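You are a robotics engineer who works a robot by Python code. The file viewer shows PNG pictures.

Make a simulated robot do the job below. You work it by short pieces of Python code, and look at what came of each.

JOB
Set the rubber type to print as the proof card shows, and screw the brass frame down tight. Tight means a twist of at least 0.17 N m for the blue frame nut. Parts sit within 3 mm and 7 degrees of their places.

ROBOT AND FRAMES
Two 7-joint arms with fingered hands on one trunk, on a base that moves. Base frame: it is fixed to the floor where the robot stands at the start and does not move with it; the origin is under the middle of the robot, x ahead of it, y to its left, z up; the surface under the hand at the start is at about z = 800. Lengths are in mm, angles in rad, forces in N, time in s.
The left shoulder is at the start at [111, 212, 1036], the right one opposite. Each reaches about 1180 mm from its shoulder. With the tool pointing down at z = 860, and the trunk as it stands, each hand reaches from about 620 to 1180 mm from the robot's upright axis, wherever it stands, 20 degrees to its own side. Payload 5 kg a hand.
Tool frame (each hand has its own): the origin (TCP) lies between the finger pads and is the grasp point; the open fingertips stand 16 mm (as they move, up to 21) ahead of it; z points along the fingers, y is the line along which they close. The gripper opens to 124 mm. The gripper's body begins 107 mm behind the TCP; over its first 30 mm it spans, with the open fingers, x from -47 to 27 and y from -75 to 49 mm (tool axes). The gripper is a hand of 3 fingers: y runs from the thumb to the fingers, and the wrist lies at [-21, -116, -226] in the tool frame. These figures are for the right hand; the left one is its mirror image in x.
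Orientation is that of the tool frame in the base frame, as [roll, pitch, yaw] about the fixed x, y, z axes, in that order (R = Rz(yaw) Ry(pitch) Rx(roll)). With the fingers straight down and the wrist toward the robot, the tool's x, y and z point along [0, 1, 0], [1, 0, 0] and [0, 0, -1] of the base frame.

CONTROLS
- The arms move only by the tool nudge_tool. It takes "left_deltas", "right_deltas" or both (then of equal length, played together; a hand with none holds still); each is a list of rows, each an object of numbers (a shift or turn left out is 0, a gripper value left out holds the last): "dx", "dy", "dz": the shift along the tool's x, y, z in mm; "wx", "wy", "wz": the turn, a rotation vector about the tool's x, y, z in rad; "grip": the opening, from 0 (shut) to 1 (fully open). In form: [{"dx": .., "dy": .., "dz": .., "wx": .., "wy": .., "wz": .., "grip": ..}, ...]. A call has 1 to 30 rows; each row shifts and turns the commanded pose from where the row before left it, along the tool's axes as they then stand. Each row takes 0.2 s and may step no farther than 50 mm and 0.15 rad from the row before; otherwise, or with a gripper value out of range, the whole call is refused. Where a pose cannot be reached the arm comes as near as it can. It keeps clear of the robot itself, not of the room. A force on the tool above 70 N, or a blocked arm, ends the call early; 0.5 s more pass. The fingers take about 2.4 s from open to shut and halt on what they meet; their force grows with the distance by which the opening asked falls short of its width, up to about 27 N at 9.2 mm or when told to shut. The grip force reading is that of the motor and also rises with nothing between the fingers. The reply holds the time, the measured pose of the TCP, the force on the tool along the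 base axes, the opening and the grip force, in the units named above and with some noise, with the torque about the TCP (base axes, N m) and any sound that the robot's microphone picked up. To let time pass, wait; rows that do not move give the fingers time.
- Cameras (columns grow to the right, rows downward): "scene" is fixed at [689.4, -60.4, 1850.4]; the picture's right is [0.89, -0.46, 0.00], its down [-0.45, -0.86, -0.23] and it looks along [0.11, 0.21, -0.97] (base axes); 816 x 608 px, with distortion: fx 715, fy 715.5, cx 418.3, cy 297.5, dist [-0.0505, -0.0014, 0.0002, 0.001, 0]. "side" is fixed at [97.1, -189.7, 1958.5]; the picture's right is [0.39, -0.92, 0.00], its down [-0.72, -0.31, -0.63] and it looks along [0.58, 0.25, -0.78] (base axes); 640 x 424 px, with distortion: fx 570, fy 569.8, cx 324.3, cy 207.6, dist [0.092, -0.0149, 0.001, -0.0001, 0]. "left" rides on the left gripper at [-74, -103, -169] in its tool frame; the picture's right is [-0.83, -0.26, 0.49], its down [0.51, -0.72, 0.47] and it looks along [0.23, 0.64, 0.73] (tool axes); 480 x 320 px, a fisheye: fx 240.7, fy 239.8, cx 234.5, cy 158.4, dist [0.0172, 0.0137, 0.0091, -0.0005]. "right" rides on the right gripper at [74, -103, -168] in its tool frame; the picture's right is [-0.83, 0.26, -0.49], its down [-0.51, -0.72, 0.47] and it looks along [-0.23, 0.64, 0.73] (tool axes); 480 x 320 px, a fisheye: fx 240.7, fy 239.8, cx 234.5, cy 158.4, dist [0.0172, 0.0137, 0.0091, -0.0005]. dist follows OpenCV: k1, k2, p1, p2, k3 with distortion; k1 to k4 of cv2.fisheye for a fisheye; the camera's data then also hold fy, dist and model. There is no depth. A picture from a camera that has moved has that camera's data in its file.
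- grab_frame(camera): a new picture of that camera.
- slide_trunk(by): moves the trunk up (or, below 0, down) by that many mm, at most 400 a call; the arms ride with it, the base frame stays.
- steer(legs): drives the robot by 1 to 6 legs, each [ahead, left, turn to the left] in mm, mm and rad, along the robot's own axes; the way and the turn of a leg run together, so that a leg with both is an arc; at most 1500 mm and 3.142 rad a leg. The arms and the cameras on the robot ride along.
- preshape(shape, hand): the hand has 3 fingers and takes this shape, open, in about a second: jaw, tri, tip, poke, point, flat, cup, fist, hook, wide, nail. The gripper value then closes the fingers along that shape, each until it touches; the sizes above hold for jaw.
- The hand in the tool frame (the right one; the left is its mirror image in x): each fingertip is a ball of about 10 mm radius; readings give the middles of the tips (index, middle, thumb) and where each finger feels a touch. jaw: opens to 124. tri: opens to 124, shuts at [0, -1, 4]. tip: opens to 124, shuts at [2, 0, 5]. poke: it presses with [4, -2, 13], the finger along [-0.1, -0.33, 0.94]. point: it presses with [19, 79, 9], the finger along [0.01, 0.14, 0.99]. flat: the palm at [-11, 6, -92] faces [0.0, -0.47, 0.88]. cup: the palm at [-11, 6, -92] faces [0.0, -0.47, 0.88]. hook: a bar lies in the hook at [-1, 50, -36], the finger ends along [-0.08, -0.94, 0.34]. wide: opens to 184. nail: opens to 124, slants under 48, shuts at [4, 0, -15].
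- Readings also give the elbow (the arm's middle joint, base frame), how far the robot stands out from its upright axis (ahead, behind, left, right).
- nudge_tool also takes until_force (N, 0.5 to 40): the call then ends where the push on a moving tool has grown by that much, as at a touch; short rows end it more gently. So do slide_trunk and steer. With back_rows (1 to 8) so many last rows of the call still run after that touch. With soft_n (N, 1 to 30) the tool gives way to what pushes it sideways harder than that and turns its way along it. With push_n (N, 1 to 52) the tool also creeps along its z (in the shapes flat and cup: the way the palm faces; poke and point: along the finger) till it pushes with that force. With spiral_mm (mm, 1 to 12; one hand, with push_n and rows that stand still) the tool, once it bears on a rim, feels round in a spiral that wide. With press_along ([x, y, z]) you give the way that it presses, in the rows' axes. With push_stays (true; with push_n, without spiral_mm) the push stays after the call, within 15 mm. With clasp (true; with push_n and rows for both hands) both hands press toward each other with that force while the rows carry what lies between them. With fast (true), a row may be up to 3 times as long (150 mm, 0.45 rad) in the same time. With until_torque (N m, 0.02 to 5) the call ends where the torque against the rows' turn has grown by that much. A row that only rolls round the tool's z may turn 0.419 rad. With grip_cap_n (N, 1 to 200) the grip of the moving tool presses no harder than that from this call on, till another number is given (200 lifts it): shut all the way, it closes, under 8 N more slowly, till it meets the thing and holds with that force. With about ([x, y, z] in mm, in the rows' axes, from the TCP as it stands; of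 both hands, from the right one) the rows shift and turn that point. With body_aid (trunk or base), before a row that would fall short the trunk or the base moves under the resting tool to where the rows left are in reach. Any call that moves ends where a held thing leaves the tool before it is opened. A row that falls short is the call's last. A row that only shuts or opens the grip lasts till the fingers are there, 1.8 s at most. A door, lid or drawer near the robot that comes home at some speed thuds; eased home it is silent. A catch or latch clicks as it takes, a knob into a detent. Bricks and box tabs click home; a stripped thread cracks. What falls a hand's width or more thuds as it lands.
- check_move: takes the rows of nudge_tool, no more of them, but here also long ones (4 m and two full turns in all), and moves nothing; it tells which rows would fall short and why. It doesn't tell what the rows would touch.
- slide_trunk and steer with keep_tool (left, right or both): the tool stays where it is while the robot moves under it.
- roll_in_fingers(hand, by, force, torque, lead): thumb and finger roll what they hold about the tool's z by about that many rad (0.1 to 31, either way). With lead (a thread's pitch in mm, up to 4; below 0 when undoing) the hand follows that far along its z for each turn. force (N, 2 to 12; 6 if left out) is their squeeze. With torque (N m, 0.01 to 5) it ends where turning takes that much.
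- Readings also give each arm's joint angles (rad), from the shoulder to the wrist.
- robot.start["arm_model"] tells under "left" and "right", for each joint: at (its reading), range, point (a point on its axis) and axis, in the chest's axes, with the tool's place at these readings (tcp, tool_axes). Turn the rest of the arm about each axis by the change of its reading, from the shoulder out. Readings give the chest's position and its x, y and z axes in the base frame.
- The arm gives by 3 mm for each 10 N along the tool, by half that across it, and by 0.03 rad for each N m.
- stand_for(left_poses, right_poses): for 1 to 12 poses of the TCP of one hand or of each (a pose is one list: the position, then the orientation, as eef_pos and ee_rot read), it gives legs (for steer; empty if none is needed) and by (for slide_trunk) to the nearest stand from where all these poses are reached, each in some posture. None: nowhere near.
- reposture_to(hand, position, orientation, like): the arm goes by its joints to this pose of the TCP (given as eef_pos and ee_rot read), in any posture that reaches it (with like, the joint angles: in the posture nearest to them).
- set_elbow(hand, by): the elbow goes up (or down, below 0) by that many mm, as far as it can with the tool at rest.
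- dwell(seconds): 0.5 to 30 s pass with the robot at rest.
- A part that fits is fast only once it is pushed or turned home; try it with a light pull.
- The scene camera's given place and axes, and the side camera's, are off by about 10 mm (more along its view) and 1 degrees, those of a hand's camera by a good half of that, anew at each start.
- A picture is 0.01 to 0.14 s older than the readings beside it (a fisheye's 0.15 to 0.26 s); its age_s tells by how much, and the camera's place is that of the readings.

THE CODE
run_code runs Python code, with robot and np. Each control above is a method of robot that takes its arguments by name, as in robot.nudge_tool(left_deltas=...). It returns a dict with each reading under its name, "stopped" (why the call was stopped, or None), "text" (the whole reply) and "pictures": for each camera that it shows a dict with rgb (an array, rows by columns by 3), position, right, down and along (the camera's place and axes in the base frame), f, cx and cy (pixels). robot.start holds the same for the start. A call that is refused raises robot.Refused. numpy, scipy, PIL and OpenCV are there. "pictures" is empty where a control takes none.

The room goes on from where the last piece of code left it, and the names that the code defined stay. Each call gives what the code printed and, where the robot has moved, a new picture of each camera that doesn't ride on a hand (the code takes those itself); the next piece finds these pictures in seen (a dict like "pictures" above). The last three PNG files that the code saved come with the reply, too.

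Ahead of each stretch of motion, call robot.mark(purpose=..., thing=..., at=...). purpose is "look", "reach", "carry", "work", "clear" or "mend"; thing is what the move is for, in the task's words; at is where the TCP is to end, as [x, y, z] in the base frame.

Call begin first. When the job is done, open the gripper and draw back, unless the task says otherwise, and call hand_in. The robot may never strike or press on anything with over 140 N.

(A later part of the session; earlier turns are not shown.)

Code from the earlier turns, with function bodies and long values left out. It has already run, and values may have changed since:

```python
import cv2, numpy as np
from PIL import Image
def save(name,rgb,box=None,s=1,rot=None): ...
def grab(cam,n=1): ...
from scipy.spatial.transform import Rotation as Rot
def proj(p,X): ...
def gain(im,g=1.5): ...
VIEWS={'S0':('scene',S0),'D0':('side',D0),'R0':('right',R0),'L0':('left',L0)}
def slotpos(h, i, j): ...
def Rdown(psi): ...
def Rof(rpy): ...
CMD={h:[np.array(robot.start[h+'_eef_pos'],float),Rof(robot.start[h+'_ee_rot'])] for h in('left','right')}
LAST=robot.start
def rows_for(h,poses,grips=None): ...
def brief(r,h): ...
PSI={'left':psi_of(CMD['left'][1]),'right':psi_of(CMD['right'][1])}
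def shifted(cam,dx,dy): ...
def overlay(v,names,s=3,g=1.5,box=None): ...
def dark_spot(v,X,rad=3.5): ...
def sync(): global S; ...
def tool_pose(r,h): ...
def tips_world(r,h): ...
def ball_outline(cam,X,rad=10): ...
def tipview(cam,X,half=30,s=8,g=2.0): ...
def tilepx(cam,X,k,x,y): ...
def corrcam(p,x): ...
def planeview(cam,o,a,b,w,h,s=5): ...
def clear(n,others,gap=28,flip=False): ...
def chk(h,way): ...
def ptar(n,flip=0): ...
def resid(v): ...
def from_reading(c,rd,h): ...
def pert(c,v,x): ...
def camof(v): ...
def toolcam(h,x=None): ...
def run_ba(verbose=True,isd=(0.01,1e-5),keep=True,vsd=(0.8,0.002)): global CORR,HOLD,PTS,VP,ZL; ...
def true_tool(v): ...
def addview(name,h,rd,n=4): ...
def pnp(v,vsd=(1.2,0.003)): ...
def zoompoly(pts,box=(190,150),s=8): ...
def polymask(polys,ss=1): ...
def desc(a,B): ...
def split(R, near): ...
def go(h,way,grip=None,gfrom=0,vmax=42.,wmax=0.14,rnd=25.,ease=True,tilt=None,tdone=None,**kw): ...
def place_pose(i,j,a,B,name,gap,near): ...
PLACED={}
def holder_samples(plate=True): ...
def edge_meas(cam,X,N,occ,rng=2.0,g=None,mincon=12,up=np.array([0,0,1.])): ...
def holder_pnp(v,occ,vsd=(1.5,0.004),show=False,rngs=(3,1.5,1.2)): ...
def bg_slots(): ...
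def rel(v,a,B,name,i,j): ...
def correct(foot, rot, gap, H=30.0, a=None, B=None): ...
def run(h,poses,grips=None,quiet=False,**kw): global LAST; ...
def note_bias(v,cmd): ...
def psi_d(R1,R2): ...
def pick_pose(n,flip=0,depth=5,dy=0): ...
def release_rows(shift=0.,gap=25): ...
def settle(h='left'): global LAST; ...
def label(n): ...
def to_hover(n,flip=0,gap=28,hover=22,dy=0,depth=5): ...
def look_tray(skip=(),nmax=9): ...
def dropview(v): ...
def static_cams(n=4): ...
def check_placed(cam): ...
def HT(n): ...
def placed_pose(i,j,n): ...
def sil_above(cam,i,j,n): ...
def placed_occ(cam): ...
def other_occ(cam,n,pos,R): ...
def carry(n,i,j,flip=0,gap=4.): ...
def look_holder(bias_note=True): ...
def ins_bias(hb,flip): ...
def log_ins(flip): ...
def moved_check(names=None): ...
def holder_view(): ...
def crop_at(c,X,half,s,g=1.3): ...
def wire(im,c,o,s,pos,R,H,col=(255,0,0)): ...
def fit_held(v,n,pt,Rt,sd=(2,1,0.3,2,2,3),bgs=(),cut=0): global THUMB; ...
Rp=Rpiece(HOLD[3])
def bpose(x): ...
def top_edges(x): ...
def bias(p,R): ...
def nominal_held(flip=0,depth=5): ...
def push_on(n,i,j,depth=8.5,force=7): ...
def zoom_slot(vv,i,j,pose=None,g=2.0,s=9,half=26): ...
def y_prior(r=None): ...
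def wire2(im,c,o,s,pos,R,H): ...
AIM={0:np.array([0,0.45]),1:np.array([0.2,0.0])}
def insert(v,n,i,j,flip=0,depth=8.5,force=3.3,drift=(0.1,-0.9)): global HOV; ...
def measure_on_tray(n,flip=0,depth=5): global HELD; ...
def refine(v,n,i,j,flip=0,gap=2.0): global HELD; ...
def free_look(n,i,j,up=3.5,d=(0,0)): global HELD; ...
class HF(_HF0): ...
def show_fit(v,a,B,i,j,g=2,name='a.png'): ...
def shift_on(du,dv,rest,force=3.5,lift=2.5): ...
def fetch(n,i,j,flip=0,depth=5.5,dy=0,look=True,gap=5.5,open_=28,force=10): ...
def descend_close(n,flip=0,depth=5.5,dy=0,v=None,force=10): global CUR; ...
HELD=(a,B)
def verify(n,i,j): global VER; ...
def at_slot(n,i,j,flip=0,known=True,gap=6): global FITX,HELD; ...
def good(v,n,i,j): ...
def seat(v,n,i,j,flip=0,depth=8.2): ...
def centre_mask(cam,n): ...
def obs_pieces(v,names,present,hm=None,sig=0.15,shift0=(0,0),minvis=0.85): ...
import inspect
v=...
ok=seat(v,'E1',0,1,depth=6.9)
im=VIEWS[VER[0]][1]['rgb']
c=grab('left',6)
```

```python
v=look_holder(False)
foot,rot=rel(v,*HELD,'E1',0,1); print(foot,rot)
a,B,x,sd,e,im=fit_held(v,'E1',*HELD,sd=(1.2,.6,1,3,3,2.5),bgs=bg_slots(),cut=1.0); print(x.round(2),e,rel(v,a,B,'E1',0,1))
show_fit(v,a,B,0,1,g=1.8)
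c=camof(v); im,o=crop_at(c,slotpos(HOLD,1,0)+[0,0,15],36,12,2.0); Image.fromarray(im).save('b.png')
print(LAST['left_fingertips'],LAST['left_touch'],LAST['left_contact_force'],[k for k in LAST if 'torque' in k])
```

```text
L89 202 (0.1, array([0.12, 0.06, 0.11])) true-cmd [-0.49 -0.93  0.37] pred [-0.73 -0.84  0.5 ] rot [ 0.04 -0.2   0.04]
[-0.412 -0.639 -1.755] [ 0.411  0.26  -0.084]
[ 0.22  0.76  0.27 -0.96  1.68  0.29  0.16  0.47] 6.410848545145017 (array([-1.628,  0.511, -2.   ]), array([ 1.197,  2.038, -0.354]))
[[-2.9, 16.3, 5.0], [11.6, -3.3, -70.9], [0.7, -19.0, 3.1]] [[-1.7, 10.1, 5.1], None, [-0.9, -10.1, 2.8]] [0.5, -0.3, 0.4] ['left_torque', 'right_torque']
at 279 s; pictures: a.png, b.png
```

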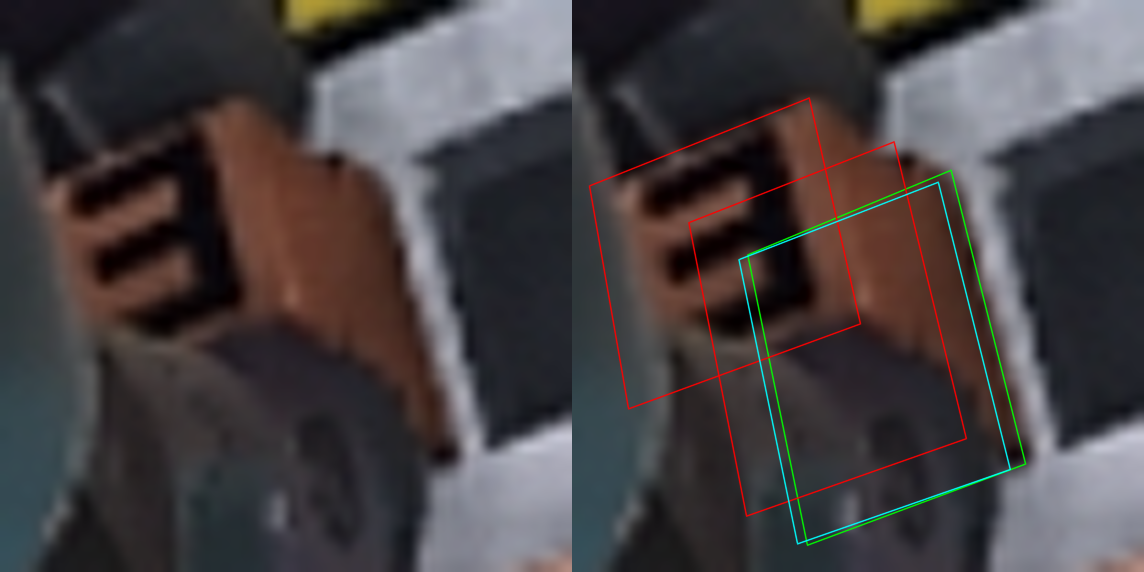

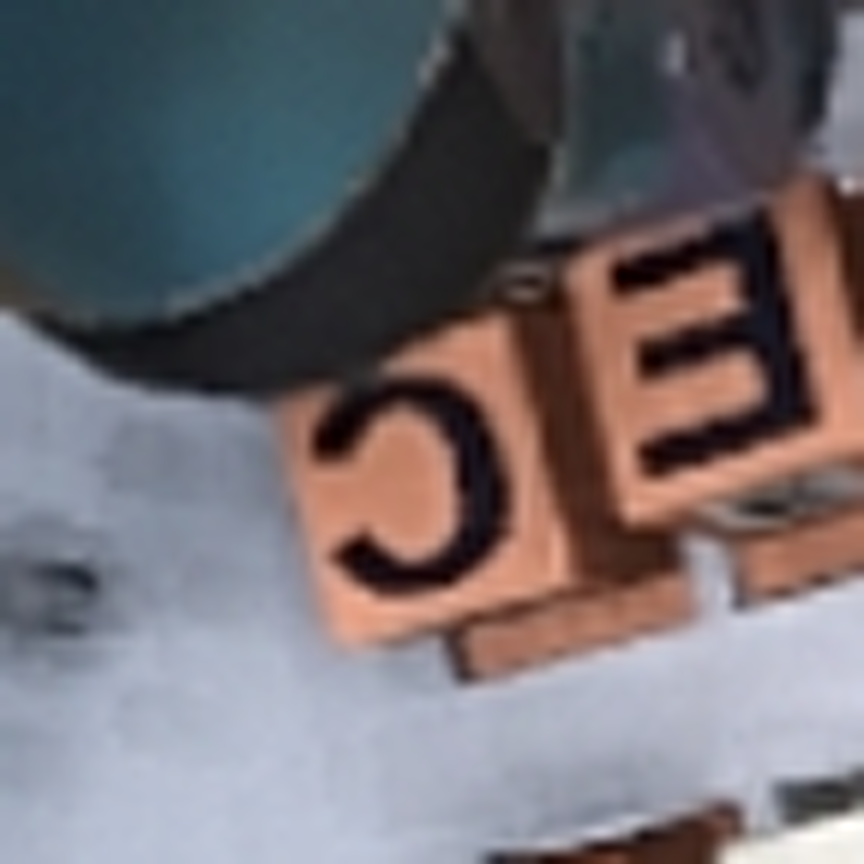

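```python
p,Q=CMD['left']; off=np.array([0.75,-0.3])
ps=[(p+Rp@np.r_[off*0.6,0.5],Q),(p+Rp@np.r_[off,0.3],Q)]+[(p+Rp@np.r_[off,-z],Q) for z in (0.6,1.7,2.9,4.1,5.2)]
r=run('left',ps,until_force=5); ok=verify('E1',0,1); print(ok)
```

```text
left t=280.9 pos [814.1 -36.5 846. ] rot [-3.139  0.026  1.193] F [0.5, -0.1, 1.3] T [0.07, 0.0, 0.02] gap 15.3 gf 10.2 stop stopped in row 7 (left hand): the force on the tool changed by as much as was asked; the commanded pose now lies on the row's line, as far along as the tool got err [-0.2 -1.7  0. ]
L90 206 (0.1, array([0.12, 0.06, 0.11])) true-cmd [-0.48 -0.24  0.62] pred [-0.73 -0.83  0.5 ] rot [ 0.11 -0.19  0.08]
in hand [ 0.   0.9  0.2 -0.2  2.3 -0.3] e 6.0 foot [-0.3 -1.3 -2.3] [-1.6 -0.4 -2.5] [0.3 2.6 0.2] F [-0.1  0.5  1.3]
False
at 281 s; pictures: scene, side, v.png
```

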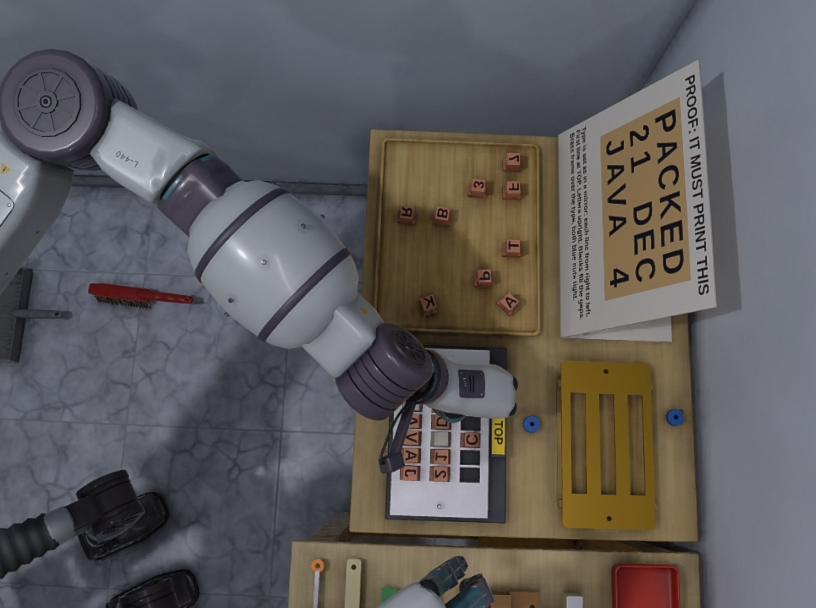

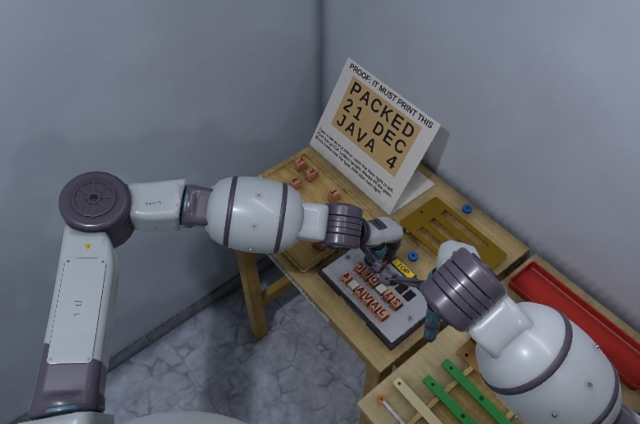

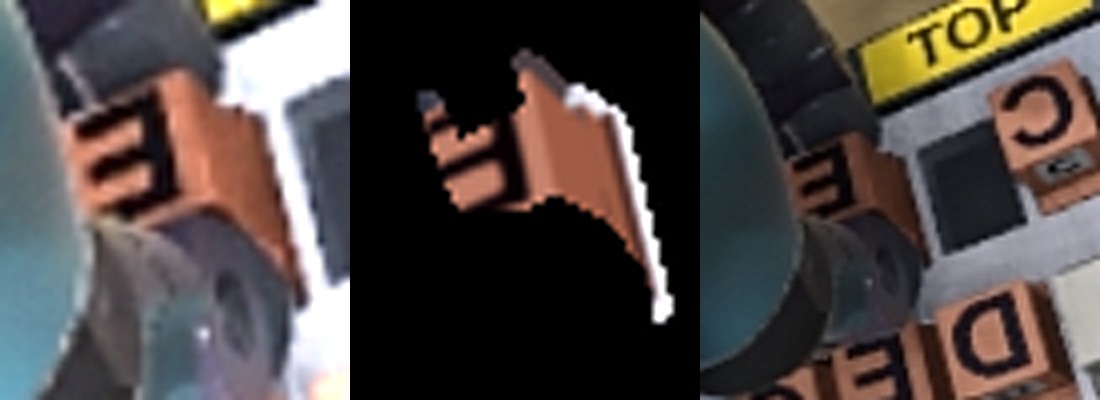

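```python
robot.mark(purpose='mend',thing='rubber type E',at=[float(x) for x in CMD['left'][0]])
v=free_look('E1',0,1,3.5,(0.9,0.4)); show_fit(v,*HELD,0,1,g=1.8)
```

```text
L91 204 (0.1, array([0.12, 0.06, 0.11])) true-cmd [-1.45 -0.7  -0.01] pred [-0.74 -0.84  0.51] rot [ 0.07 -0.18  0.03]
top [ 0.71  0.89 -3.43] foot [ 1.86  1.34 26.54] rot [-0.7  2.2  6.4] [-0.29  0.52 -0.24 -0.54  0.55  0.24 -0.12  0.86] e 6.8 [[-3.3, 9.3, 5.1], None, [-2.3, -9.6, 2.6]] [-0.5, -0.2, 0.2]
foot [ 1.439 -1.19   0.809] [ 0.863  0.891 -0.319]
at 282 s; pictures: scene, side, h.png, a.png
```

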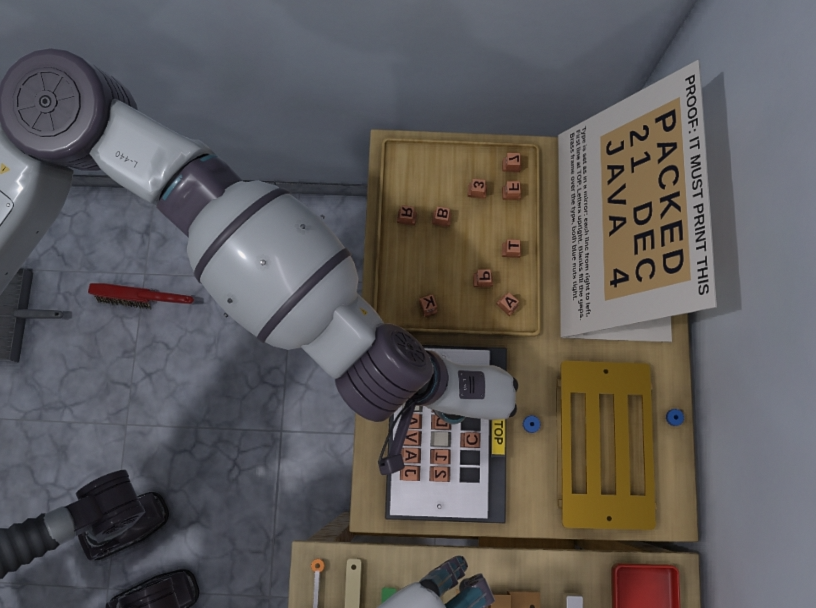

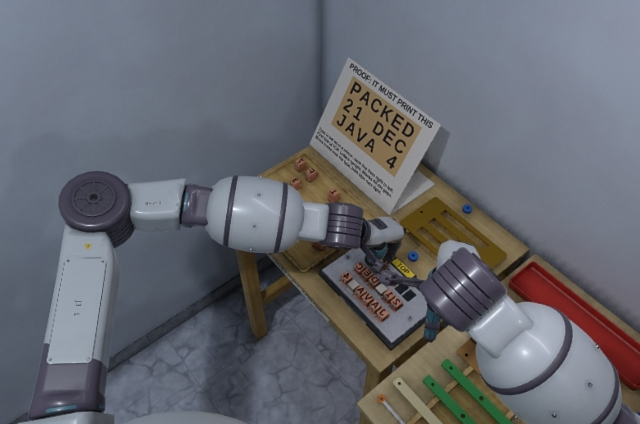

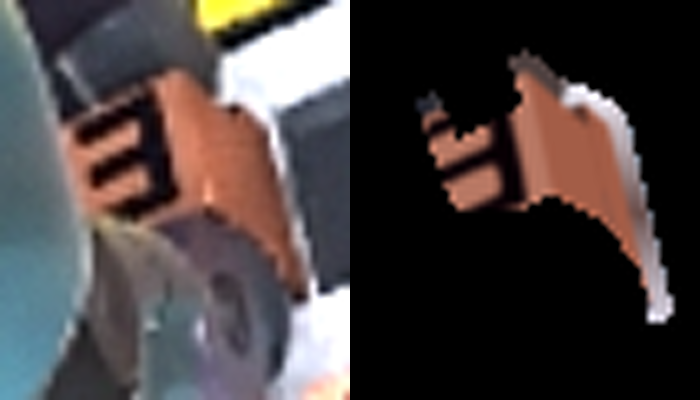

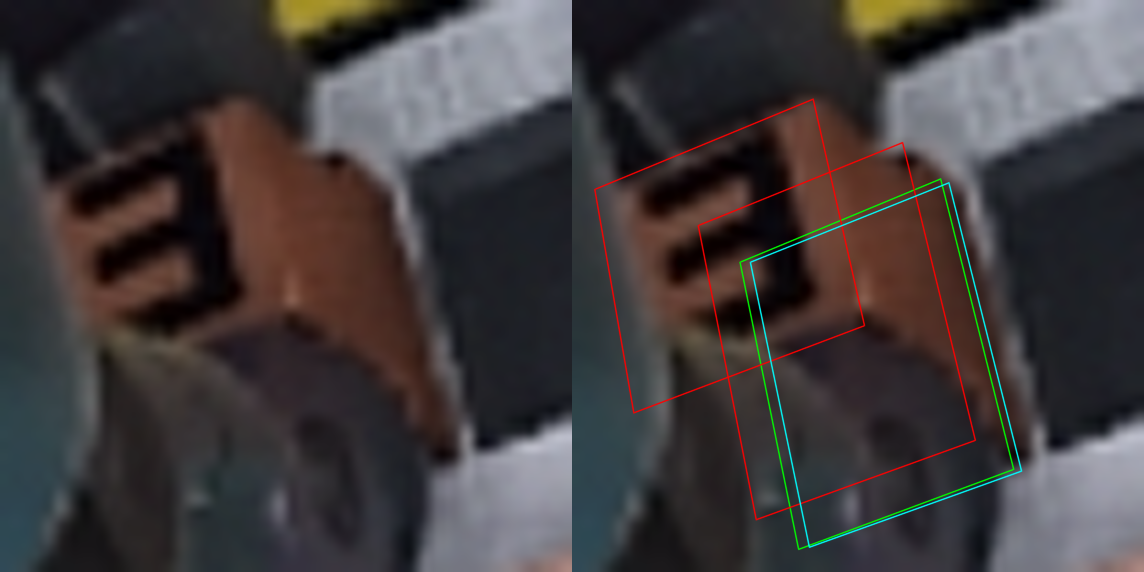

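```python
robot.mark(purpose='carry',thing='rubber type E',at=[float(x) for x in CMD['left'][0]-[0,0,7.5]])
p,Q=CMD['left']; off=np.array([-0.8,0.55])
ps=[(p+Rp@np.r_[off*0.8,0.3],Q),(p+Rp@np.r_[off,-0.3],Q)]+[(p+Rp@np.r_[off,-z],Q) for z in (1.3,2.4,3.6,4.9,6.3,7.7)]
r=run('left',ps,until_force=5.5); ok=verify('E1',0,1); print(ok)
```

```text
left t=284.3 pos [815.3 -37.9 846.6] rot [-3.139  0.028  1.192] F [0.6, -0.4, 0.4] T [0.02, -0.07, 0.0] gap 17.3 gf 9.9 stop stopped in row 8 (left hand): the force on the tool changed by as much as was asked; the commanded pose now lies on the row's line, as far along as the tool got err [ 0.3 -2.6  0. ]
L92 202 (0.1, array([0.12, 0.06, 0.11])) true-cmd [-0.49 -1.86  0.31] pred [-0.73 -0.84  0.5 ] rot [ 0.08 -0.21  0.05]
in hand [ 0.6  0.3  1.1 -0.4 -0.6 -0.6] e 6.6 foot [ 1.2  0.8 -1.8] [ 0.9  1.2 -2.8] [1.3 0.4 0.3] F [0.1 0.7 0.4]
False
at 284 s; pictures: scene, side, v.png
```

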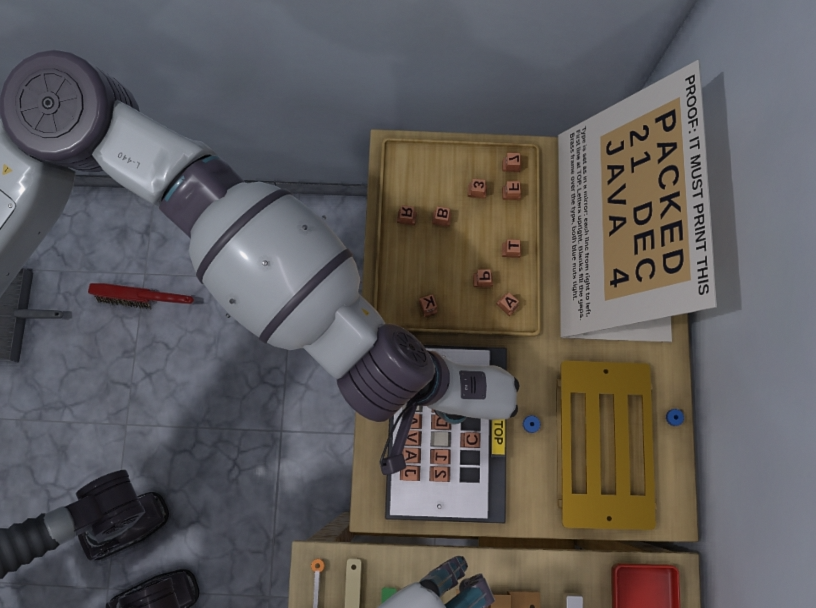

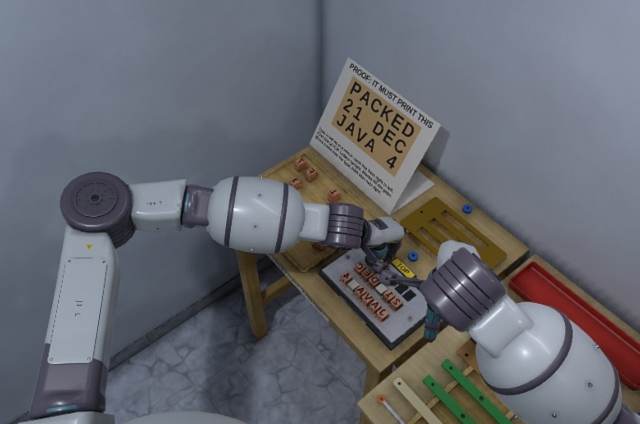

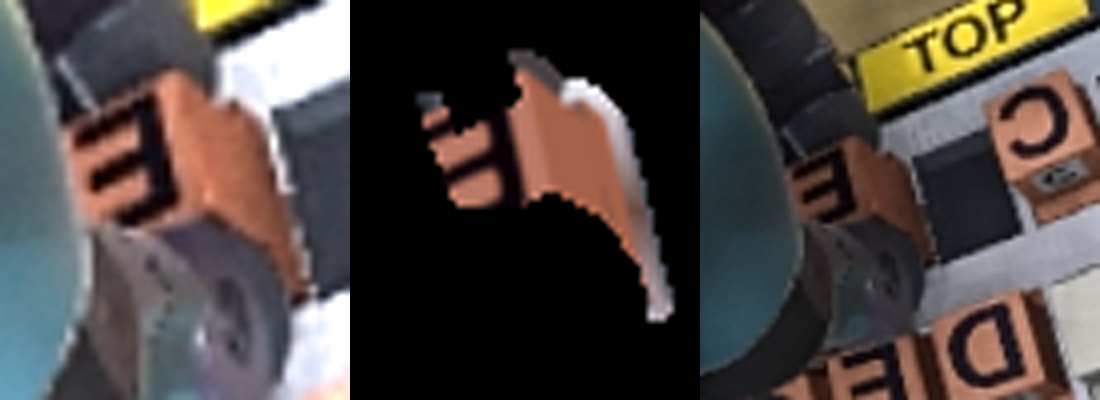

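```python
print(LAST['left_fingertips'],LAST['left_touch'])
p,Q=CMD['left']; off=np.array([-0.8,-1.1])
r=run('left',[(p+Rp@np.r_[off*0.6,0.15],Q),(p+Rp@np.r_[off,0.1],Q)]); settle(); ok=verify('E1',0,1); show_fit(VER[0],*HELD,0,1,g=1.8); print(LAST['left_fingertips'],LAST['left_touch'])
```

```text
[[-3.2, 14.5, 4.3], [11.6, -3.3, -70.9], [-0.3, -20.3, 3.4]] [[-2.4, 8.8, 5.1], None, [-0.5, -11.0, 3.7]]
left t=284.9 pos [815.6 -36.  846.5] rot [-3.139  0.028  1.192] F [-0.2, -0.2, 0.1] T [0.02, 0.0, 0.02] gap 17.3 gf 8.9 stop None err [ 1.2 -1.9 -0.2]
L93 203 (0.11, array([0.12, 0.06, 0.11])) true-cmd [-0.25 -1.22  0.33] pred [-0.73 -0.83  0.5 ] rot [ 0.06 -0.18  0.05]
in hand [ 0.6  0.3  1.  -1.1  0.8 -0.5] e 7.0 foot [-0.3 -0.4 -1.7] [-1.4  0.3 -2.6] [1.8 1.8 0.3] F [-0.   1.1 -0.5]
[[-3.2, 14.5, 4.3], [11.6, -3.3, -70.9], [-0.3, -20.3, 3.4]] [[-1.9, 8.5, 4.5], None, [-1.4, -10.4, 3.2]]
at 285 s; pictures: scene, side, v.png, a.png
```

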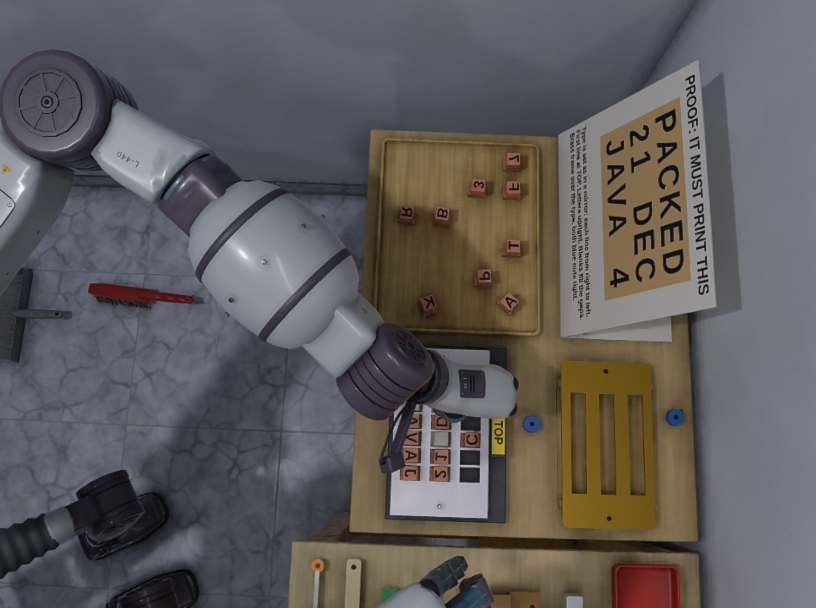

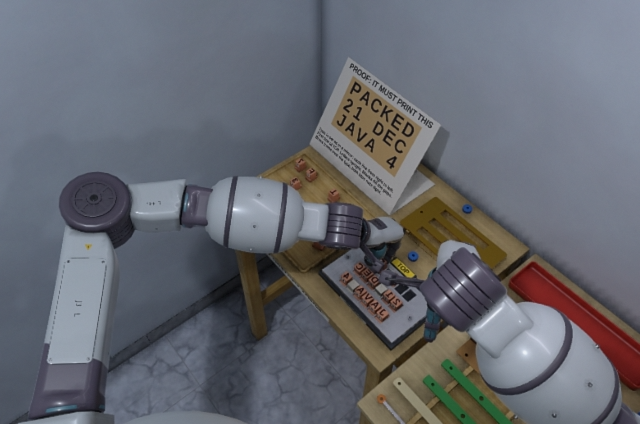

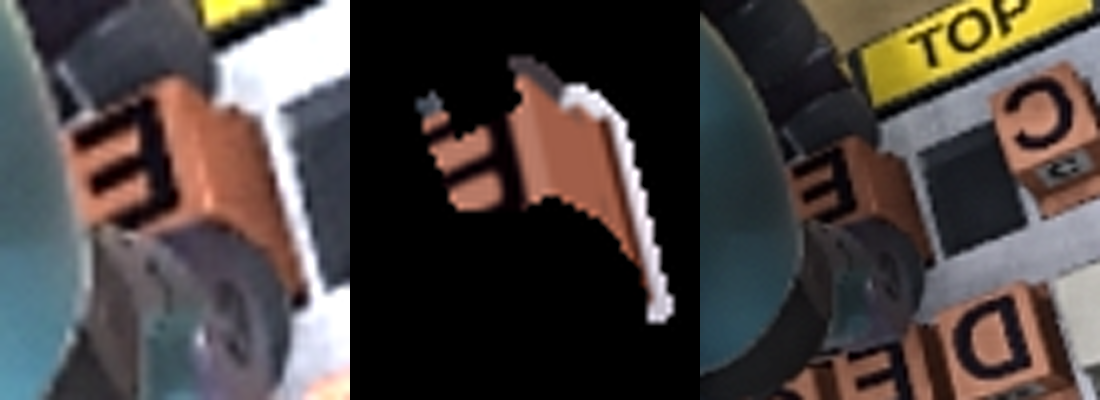

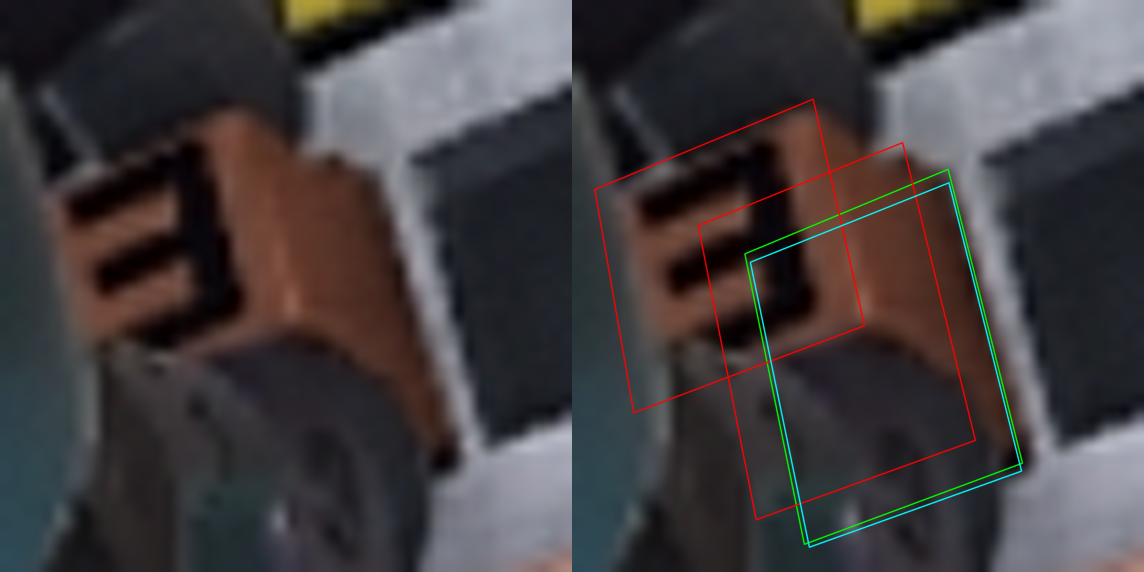

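```python
def rect(vn,i,j,z=0,s=10,ur=(-2,24),vr=(-22,22),g=1.8):
    c=camof(vn); us=np.arange(ur[0],ur[1],1/s); vs=np.arange(vr[1],vr[0],-1/s)
    U,V=np.meshgrid(us,vs); P=slotpos(HOLD,i,j)+np.stack([U,V,np.full_like(U,z)],-1).reshape(-1,3)@Rp.T
    q=proj(c,P).reshape(*U.shape,2).astype(np.float32)
    im=gain(cv2.remap(c['rgb'],q[...,0],q[...,1],cv2.INTER_CUBIC),g).copy()
    for u in (10.5,13.5):
        x=int((u-ur[0])*s)
        for y in range(0,im.shape[0],12): im[y:y+3,x]=(0,255,0)
    for vv in (14.5,-14.5):
        y=int((vr[1]-vv)*s); im[y,::6]=(0,255,0)
    cv2.putText(im,vn,(3,16),0,0.5,(255,255,0),1); return im
top=np.hstack([rect(k,0,1) for k in ['L86','L87','L89','L90']]); bot=np.hstack([rect('L92',0,1),rect('L93',0,1),rect('L82',0,0),rect('L77',1,5)])
Image.fromarray(np.vstack([top,bot])).save('a.png')
```

```text
at 285 s; pictures: a.png
```

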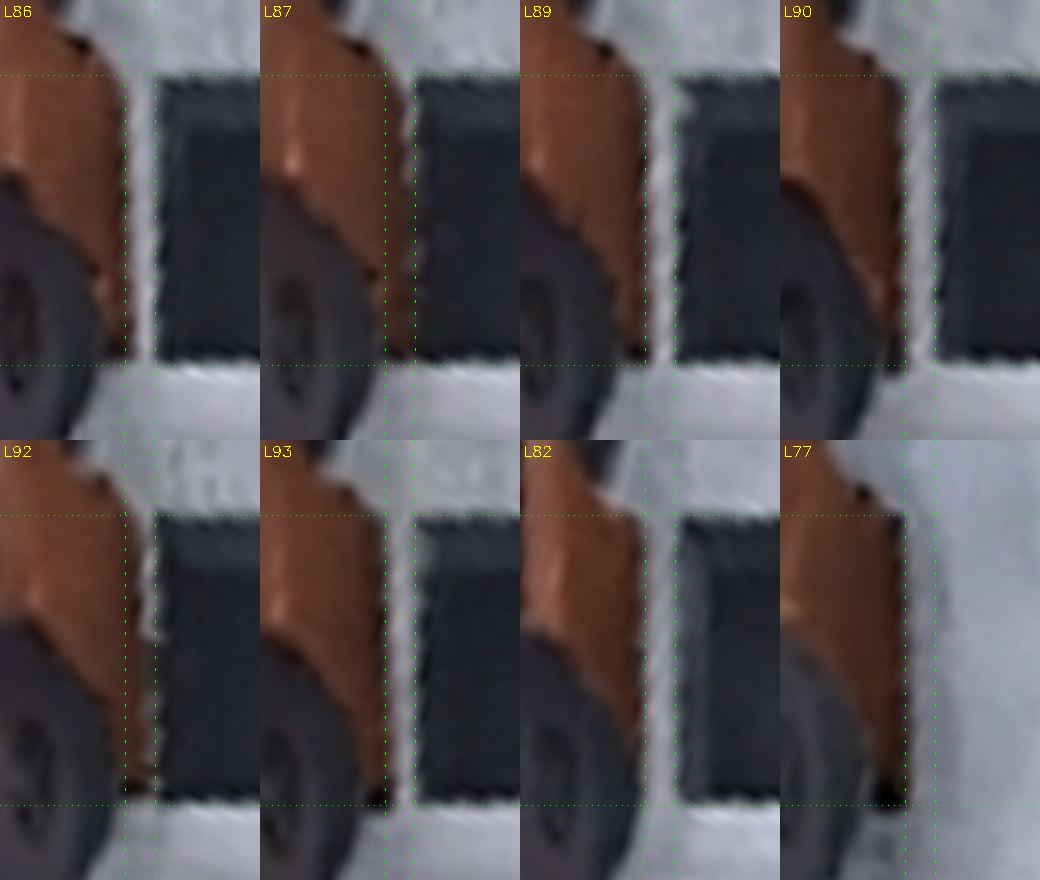

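```python
p,Q=CMD['left']; off=np.array([-1.3,0.3]); Q2=Rot.from_rotvec([0,0,-np.radians(1.1)]).as_matrix()@Q
ps=[(p+Rp@np.r_[off*0.6,0.2],Q2),(p+Rp@np.r_[off,0.1],Q2),(p+Rp@np.r_[off,0.0],Q2)]+[(p+Rp@np.r_[off,-z],Q2) for z in (0.8,1.8,2.9,4.1,5.3)]
r=run('left',ps,until_force=5.5); ok=verify('E1',0,1); print(ok); Image.fromarray(np.hstack([rect('L93',0,1),rect(VER[0],0,1)])).save('a.png')
```

```text
left t=287.7 pos [813.9 -36.  845.3] rot [-3.138  0.026  1.176] F [0.0, -0.6, 1.4] T [0.03, 0.02, -0.01] gap 17.5 gf 10.2 stop stopped in row 8 (left hand): the force on the tool changed by as much as was asked; the commanded pose now lies on the row's line, as far along as the tool got err [-0.5 -1.9 -1.4]
L94 205 (0.1, array([0.11, 0.06, 0.11])) true-cmd [-0.21 -0.47 -0.85] pred [-0.73 -0.83  0.5 ] rot [ 0.12 -0.1  -0.97]
in hand [ 0.1  0.8  0.4  1.5  2.  -0.8] e 6.1 foot [-0.9 -0.8 -2.8] [-2.  -0.9 -3.2] [-1.   2.7 -0.6] F [0.5 0.3 1.4]
False
at 288 s; pictures: scene, side, v.png, a.png
```

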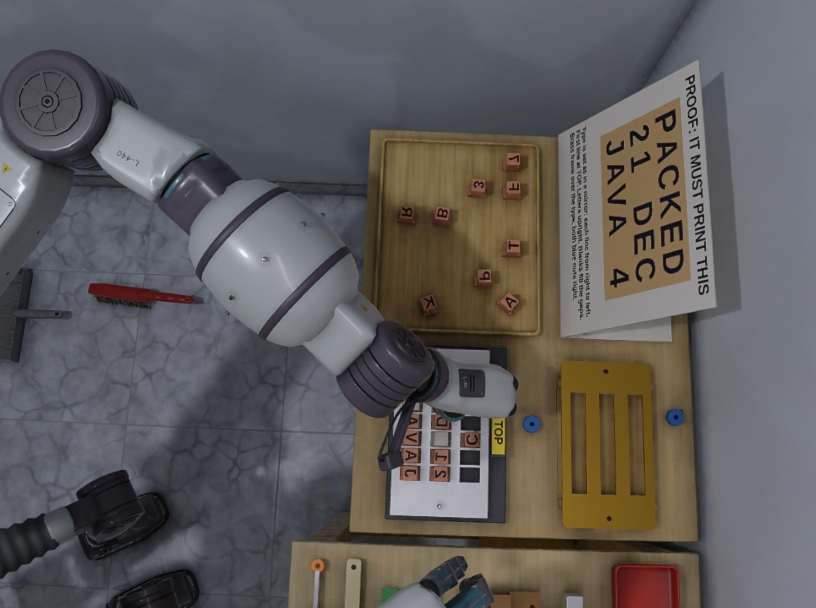

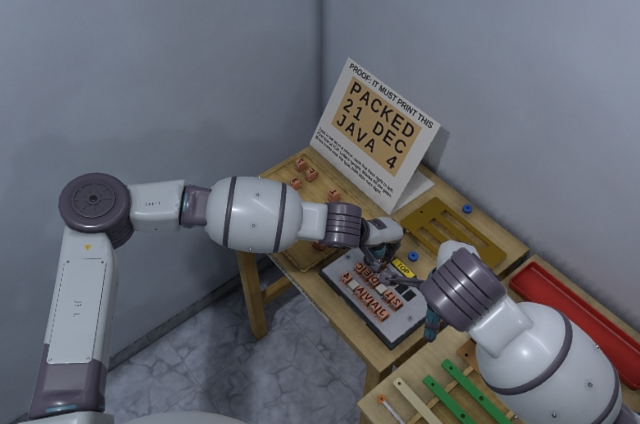

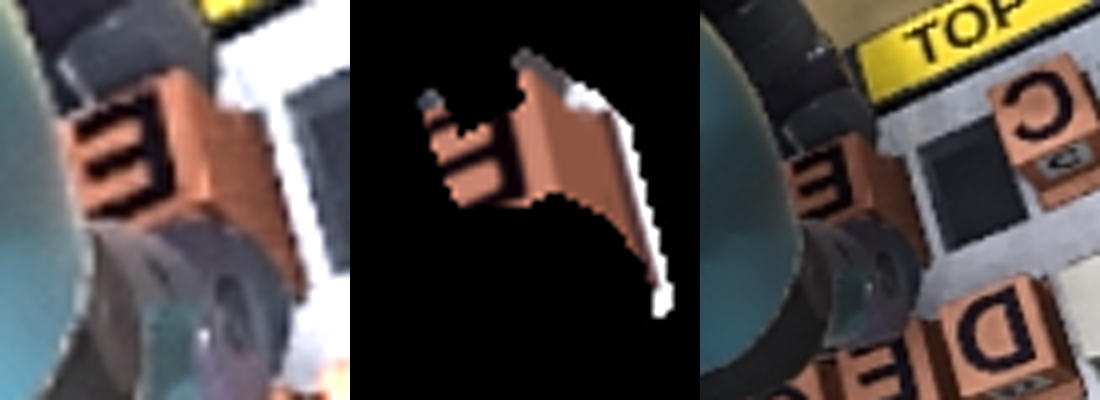

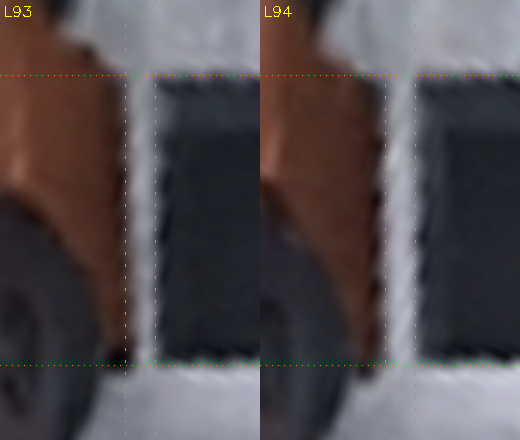

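```python
p,Q=CMD['left']; Q=Rof(LAST['left_ee_rot']) if False else Q
off=np.array([0.0,1.45])
r=run('left',[(p+Rp@np.r_[off*0.4,1.0],Q),(p+Rp@np.r_[off,1.3],Q),(p+Rp@np.r_[off,0.7],Q)]); settle(); ok=verify('E1',0,1); Image.fromarray(np.hstack([rect('L94',0,1),rect(VER[0],0,1)])).save('a.png')
```

```text
left t=288.4 pos [816.2 -34.8 845.2] rot [-3.138  0.027  1.176] F [-1.7, -0.3, -0.1] T [0.02, 0.0, -0.01] gap 17.5 gf 9.8 stop None err [ 0.5 -0.  -2.2]
L95 208 (0.1, array([0.11, 0.06, 0.11])) true-cmd [ 0.47  0.26 -1.42] pred [-0.72 -0.85  0.5 ] rot [ 0.06 -0.11 -0.98]
in hand [ 0.6  0.8  0.7  0.4 -0.6 -1.1] e 6.3 foot [-1.9  1.  -2.7] [-2.2  1.5 -3.5] [ 0.4  0.2 -0.2] F [-0.6  0.6 -0.9]
at 289 s; pictures: scene, side, v.png, a.png
```

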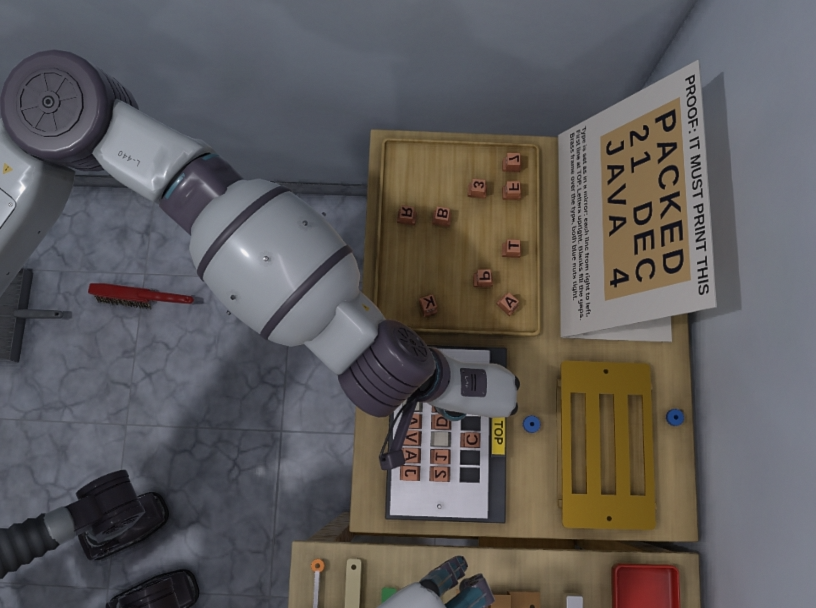

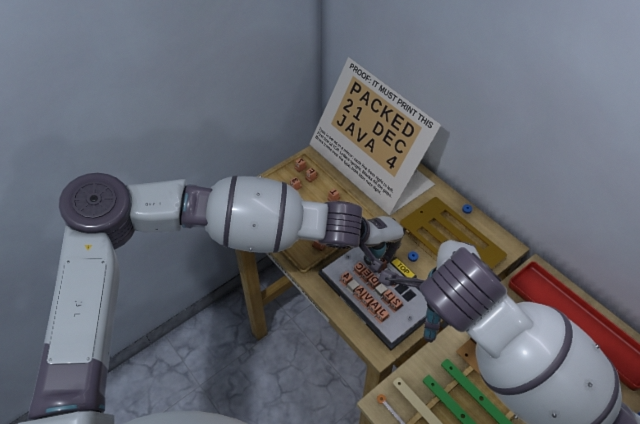

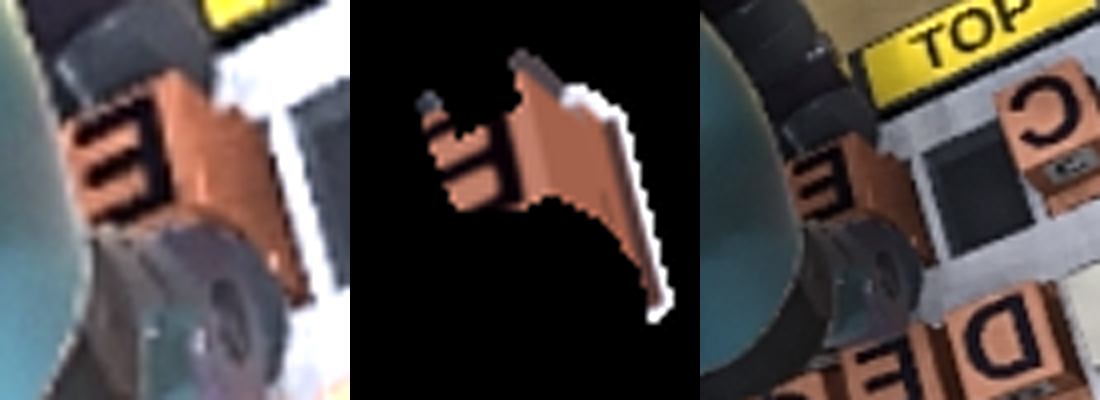

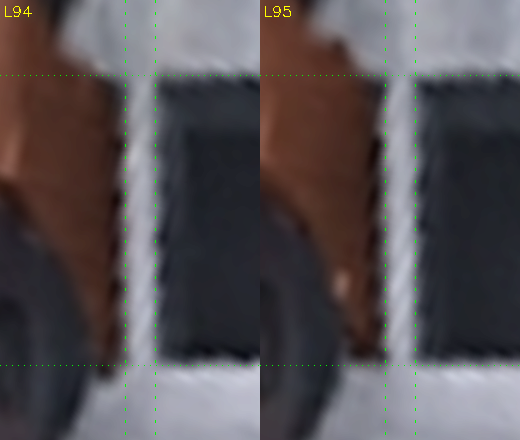

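```python
p,Q=CMD['left']
r=run('left',[(p+Rp@[0.2*k,-0.55*k,-z],Q) for k,z in ((0.5,0.8),(1,1.8),(1,3.0),(1,4.3))],until_force=5.5); settle(); ok=verify('E1',0,1); print(ok,LAST['left_fingertips'])
```

```text
left t=290.0 pos [817.2 -35.3 840.3] rot [-3.138  0.027  1.175] F [-0.1, 0.2, -0.3] T [0.02, 0.01, -0.02] gap 17.6 gf 9.8 stop None err [ 2.1 -0.6 -2.8]
L96 203 (0.1, array([0.1 , 0.06, 0.1 ])) true-cmd [ 1.1  -0.2  -1.58] pred [-0.72 -0.84  0.5 ] rot [ 0.05 -0.15 -0.99]
in hand [ 0.3  0.7  0.8  0.9  0.4 -0.5] e 6.2 foot [-1.5  1.2 -7.2] [-2.1  1.4 -7.9] [-0.1  1.2 -0.8] F [-0.3  0.5 -0.9]
True [[-1.6, 15.7, 5.4], [11.6, -3.3, -70.9], [0.3, -19.0, 3.6]]
at 290 s; pictures: scene, side, v.png
```

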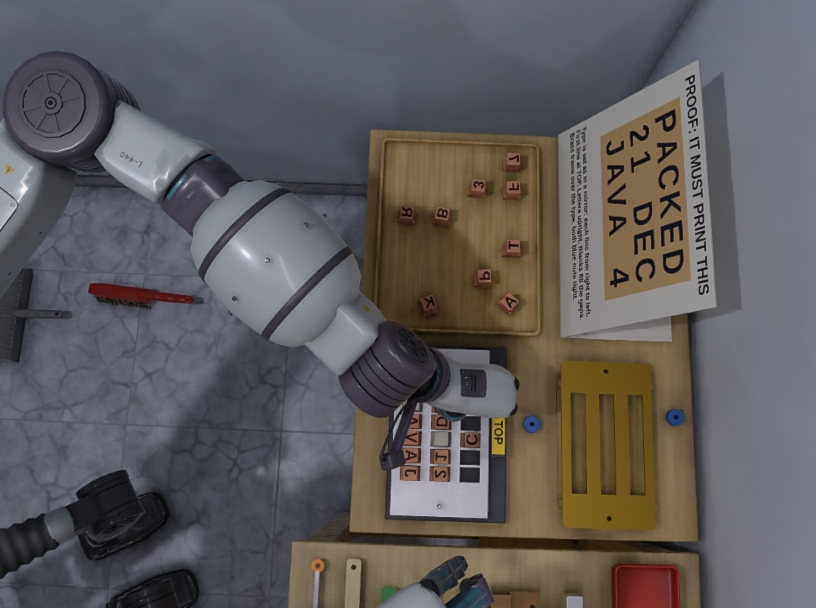

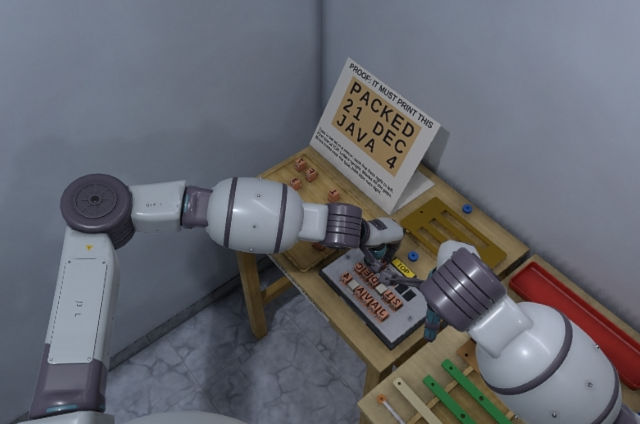

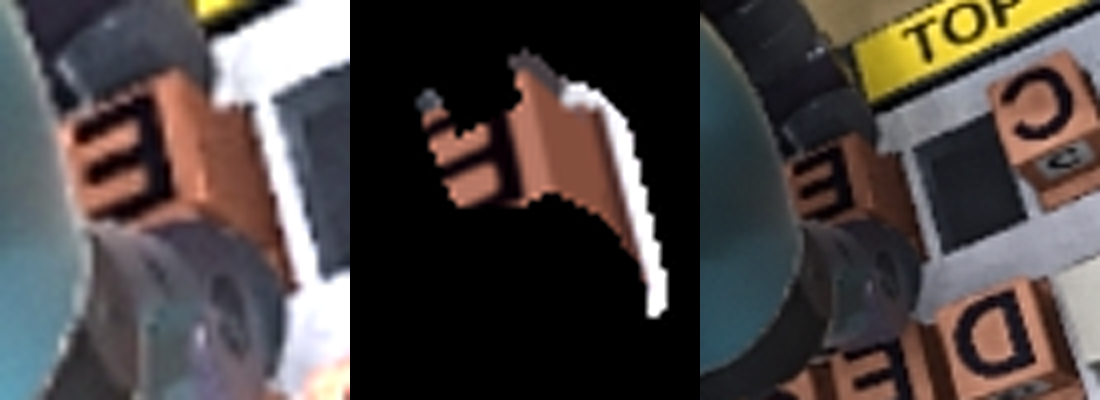

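```python
import re
def run(h,poses,grips=None,quiet=False,**kw):
    global LAST
    for i in range(0,len(poses),30):
        ps=poses[i:i+30]; start=CMD[h]
        r=robot.nudge_tool(**{h+'_deltas':rows_for(h,ps,None if grips is None else grips[i:i+30])},**kw); LAST=r
        m=np.array(r[h+'_eef_pos'],float)
        if r['stopped'] and 'lies on the row' in r['stopped']:
            allp=[tuple(start)]+list(ps); k=int(re.search(r'row (\d+)',r['stopped']).group(1))
            (a,A),(b,B)=allp[k-1],allp[k]; t=(m-a)@(b-a)/max((b-a)@(b-a),1e-9) if np.linalg.norm(b-a)>0.3 else 0.5
            CMD[h]=[a+t*(b-a),A@Rot.from_rotvec(np.clip(t,0,1)*Rot.from_matrix(A.T@B).as_rotvec()).as_matrix()]
        elif r['stopped'] or any(k in kw for k in('push_n','soft_n')): CMD[h]=[m,Rof(r[h+'_ee_rot'])]
        else: CMD[h]=[ps[-1][0].copy(),ps[-1][1].copy()]
        if not quiet: print(brief(r,h),'err',(m-CMD[h][0]).round(1))
        if r['stopped']: break
    return r
CMD['left']=[CMD['left'][0]+[1.2,0.9,-1.9],Rot.from_rotvec([0,0,-np.radians(1.1)]).as_matrix()@CMD['left'][1]]
PSI['left']=split(CMD['left'][1],PSI['left'])[0]
AIM[0]=np.array([-0.8,0.5])
r=release_rows(1.5,25); PLACED[0,1]='E1'
print(r['left_fingertips'],r['left_touch'],r['left_contact_force'])
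ft=np.array(r['left_fingertips'][0]); psi=PSI['left']; R=Rdown(psi)
tgt=slotpos(HOLD,1,0)+Rp@[0,1.0,0]-R@np.r_[ft[:2],0]; tgt[2]=HOLD[2]+19.8+17.3+6.5
b=np.array([-0.7,-1.0,0.3]); tgt=tgt-b
robot.mark(purpose='mend',thing='rubber type C',at=[float(x) for x in tgt-[0,0,7]])
c=CMD['left'][0]
go('left',[(np.r_[c[:2],tgt[2]+4],psi),(tgt+[0,0,4],psi),(tgt,psi)],rnd=5,vmax=20)
settle(); v=look_holder(False); p,R=true_tool(v); ft=np.array(LAST['left_fingertips'])
print('tips',[(Rp.T@(p+R@f-slotpos(HOLD,1,0))).round(1) for f in ft])
Image.fromarray(cv2.resize(gain(VIEWS[v][1]['rgb'],1.3),None,fx=2.5,fy=2.5,interpolation=cv2.INTER_CUBIC)).save('a.png')
```

```text
[[-2.3, 18.0, 5.1], [11.6, -3.3, -70.9], [0.1, -22.2, 3.1]] [None, None, [0.2, -17.9, 3.3]] [0.7, 0.5, 0.2]
left t=293.4 pos [776.4  14.  864.5] rot [-3.14  -0.001  1.175] F [-0.2, -1.2, -0.1] T [0.0, 0.01, 0.02] gap 25.9 gf 0.0 stop None err [ 0.4 -1.2 -0.9]
L97 219 (0.09, array([0.11, 0.1 , 0.18])) true-cmd [0.05 0.22 0.39] pred [-0.83 -0.22  0.43] rot [0.03 0.21 0.07]
tips [array([-1.8,  4.2, 38.7]), array([-14.8, -22.5, 100. ]), array([ -0.2, -39.7,  41.2])]
at 294 s; pictures: scene, side, a.png
```

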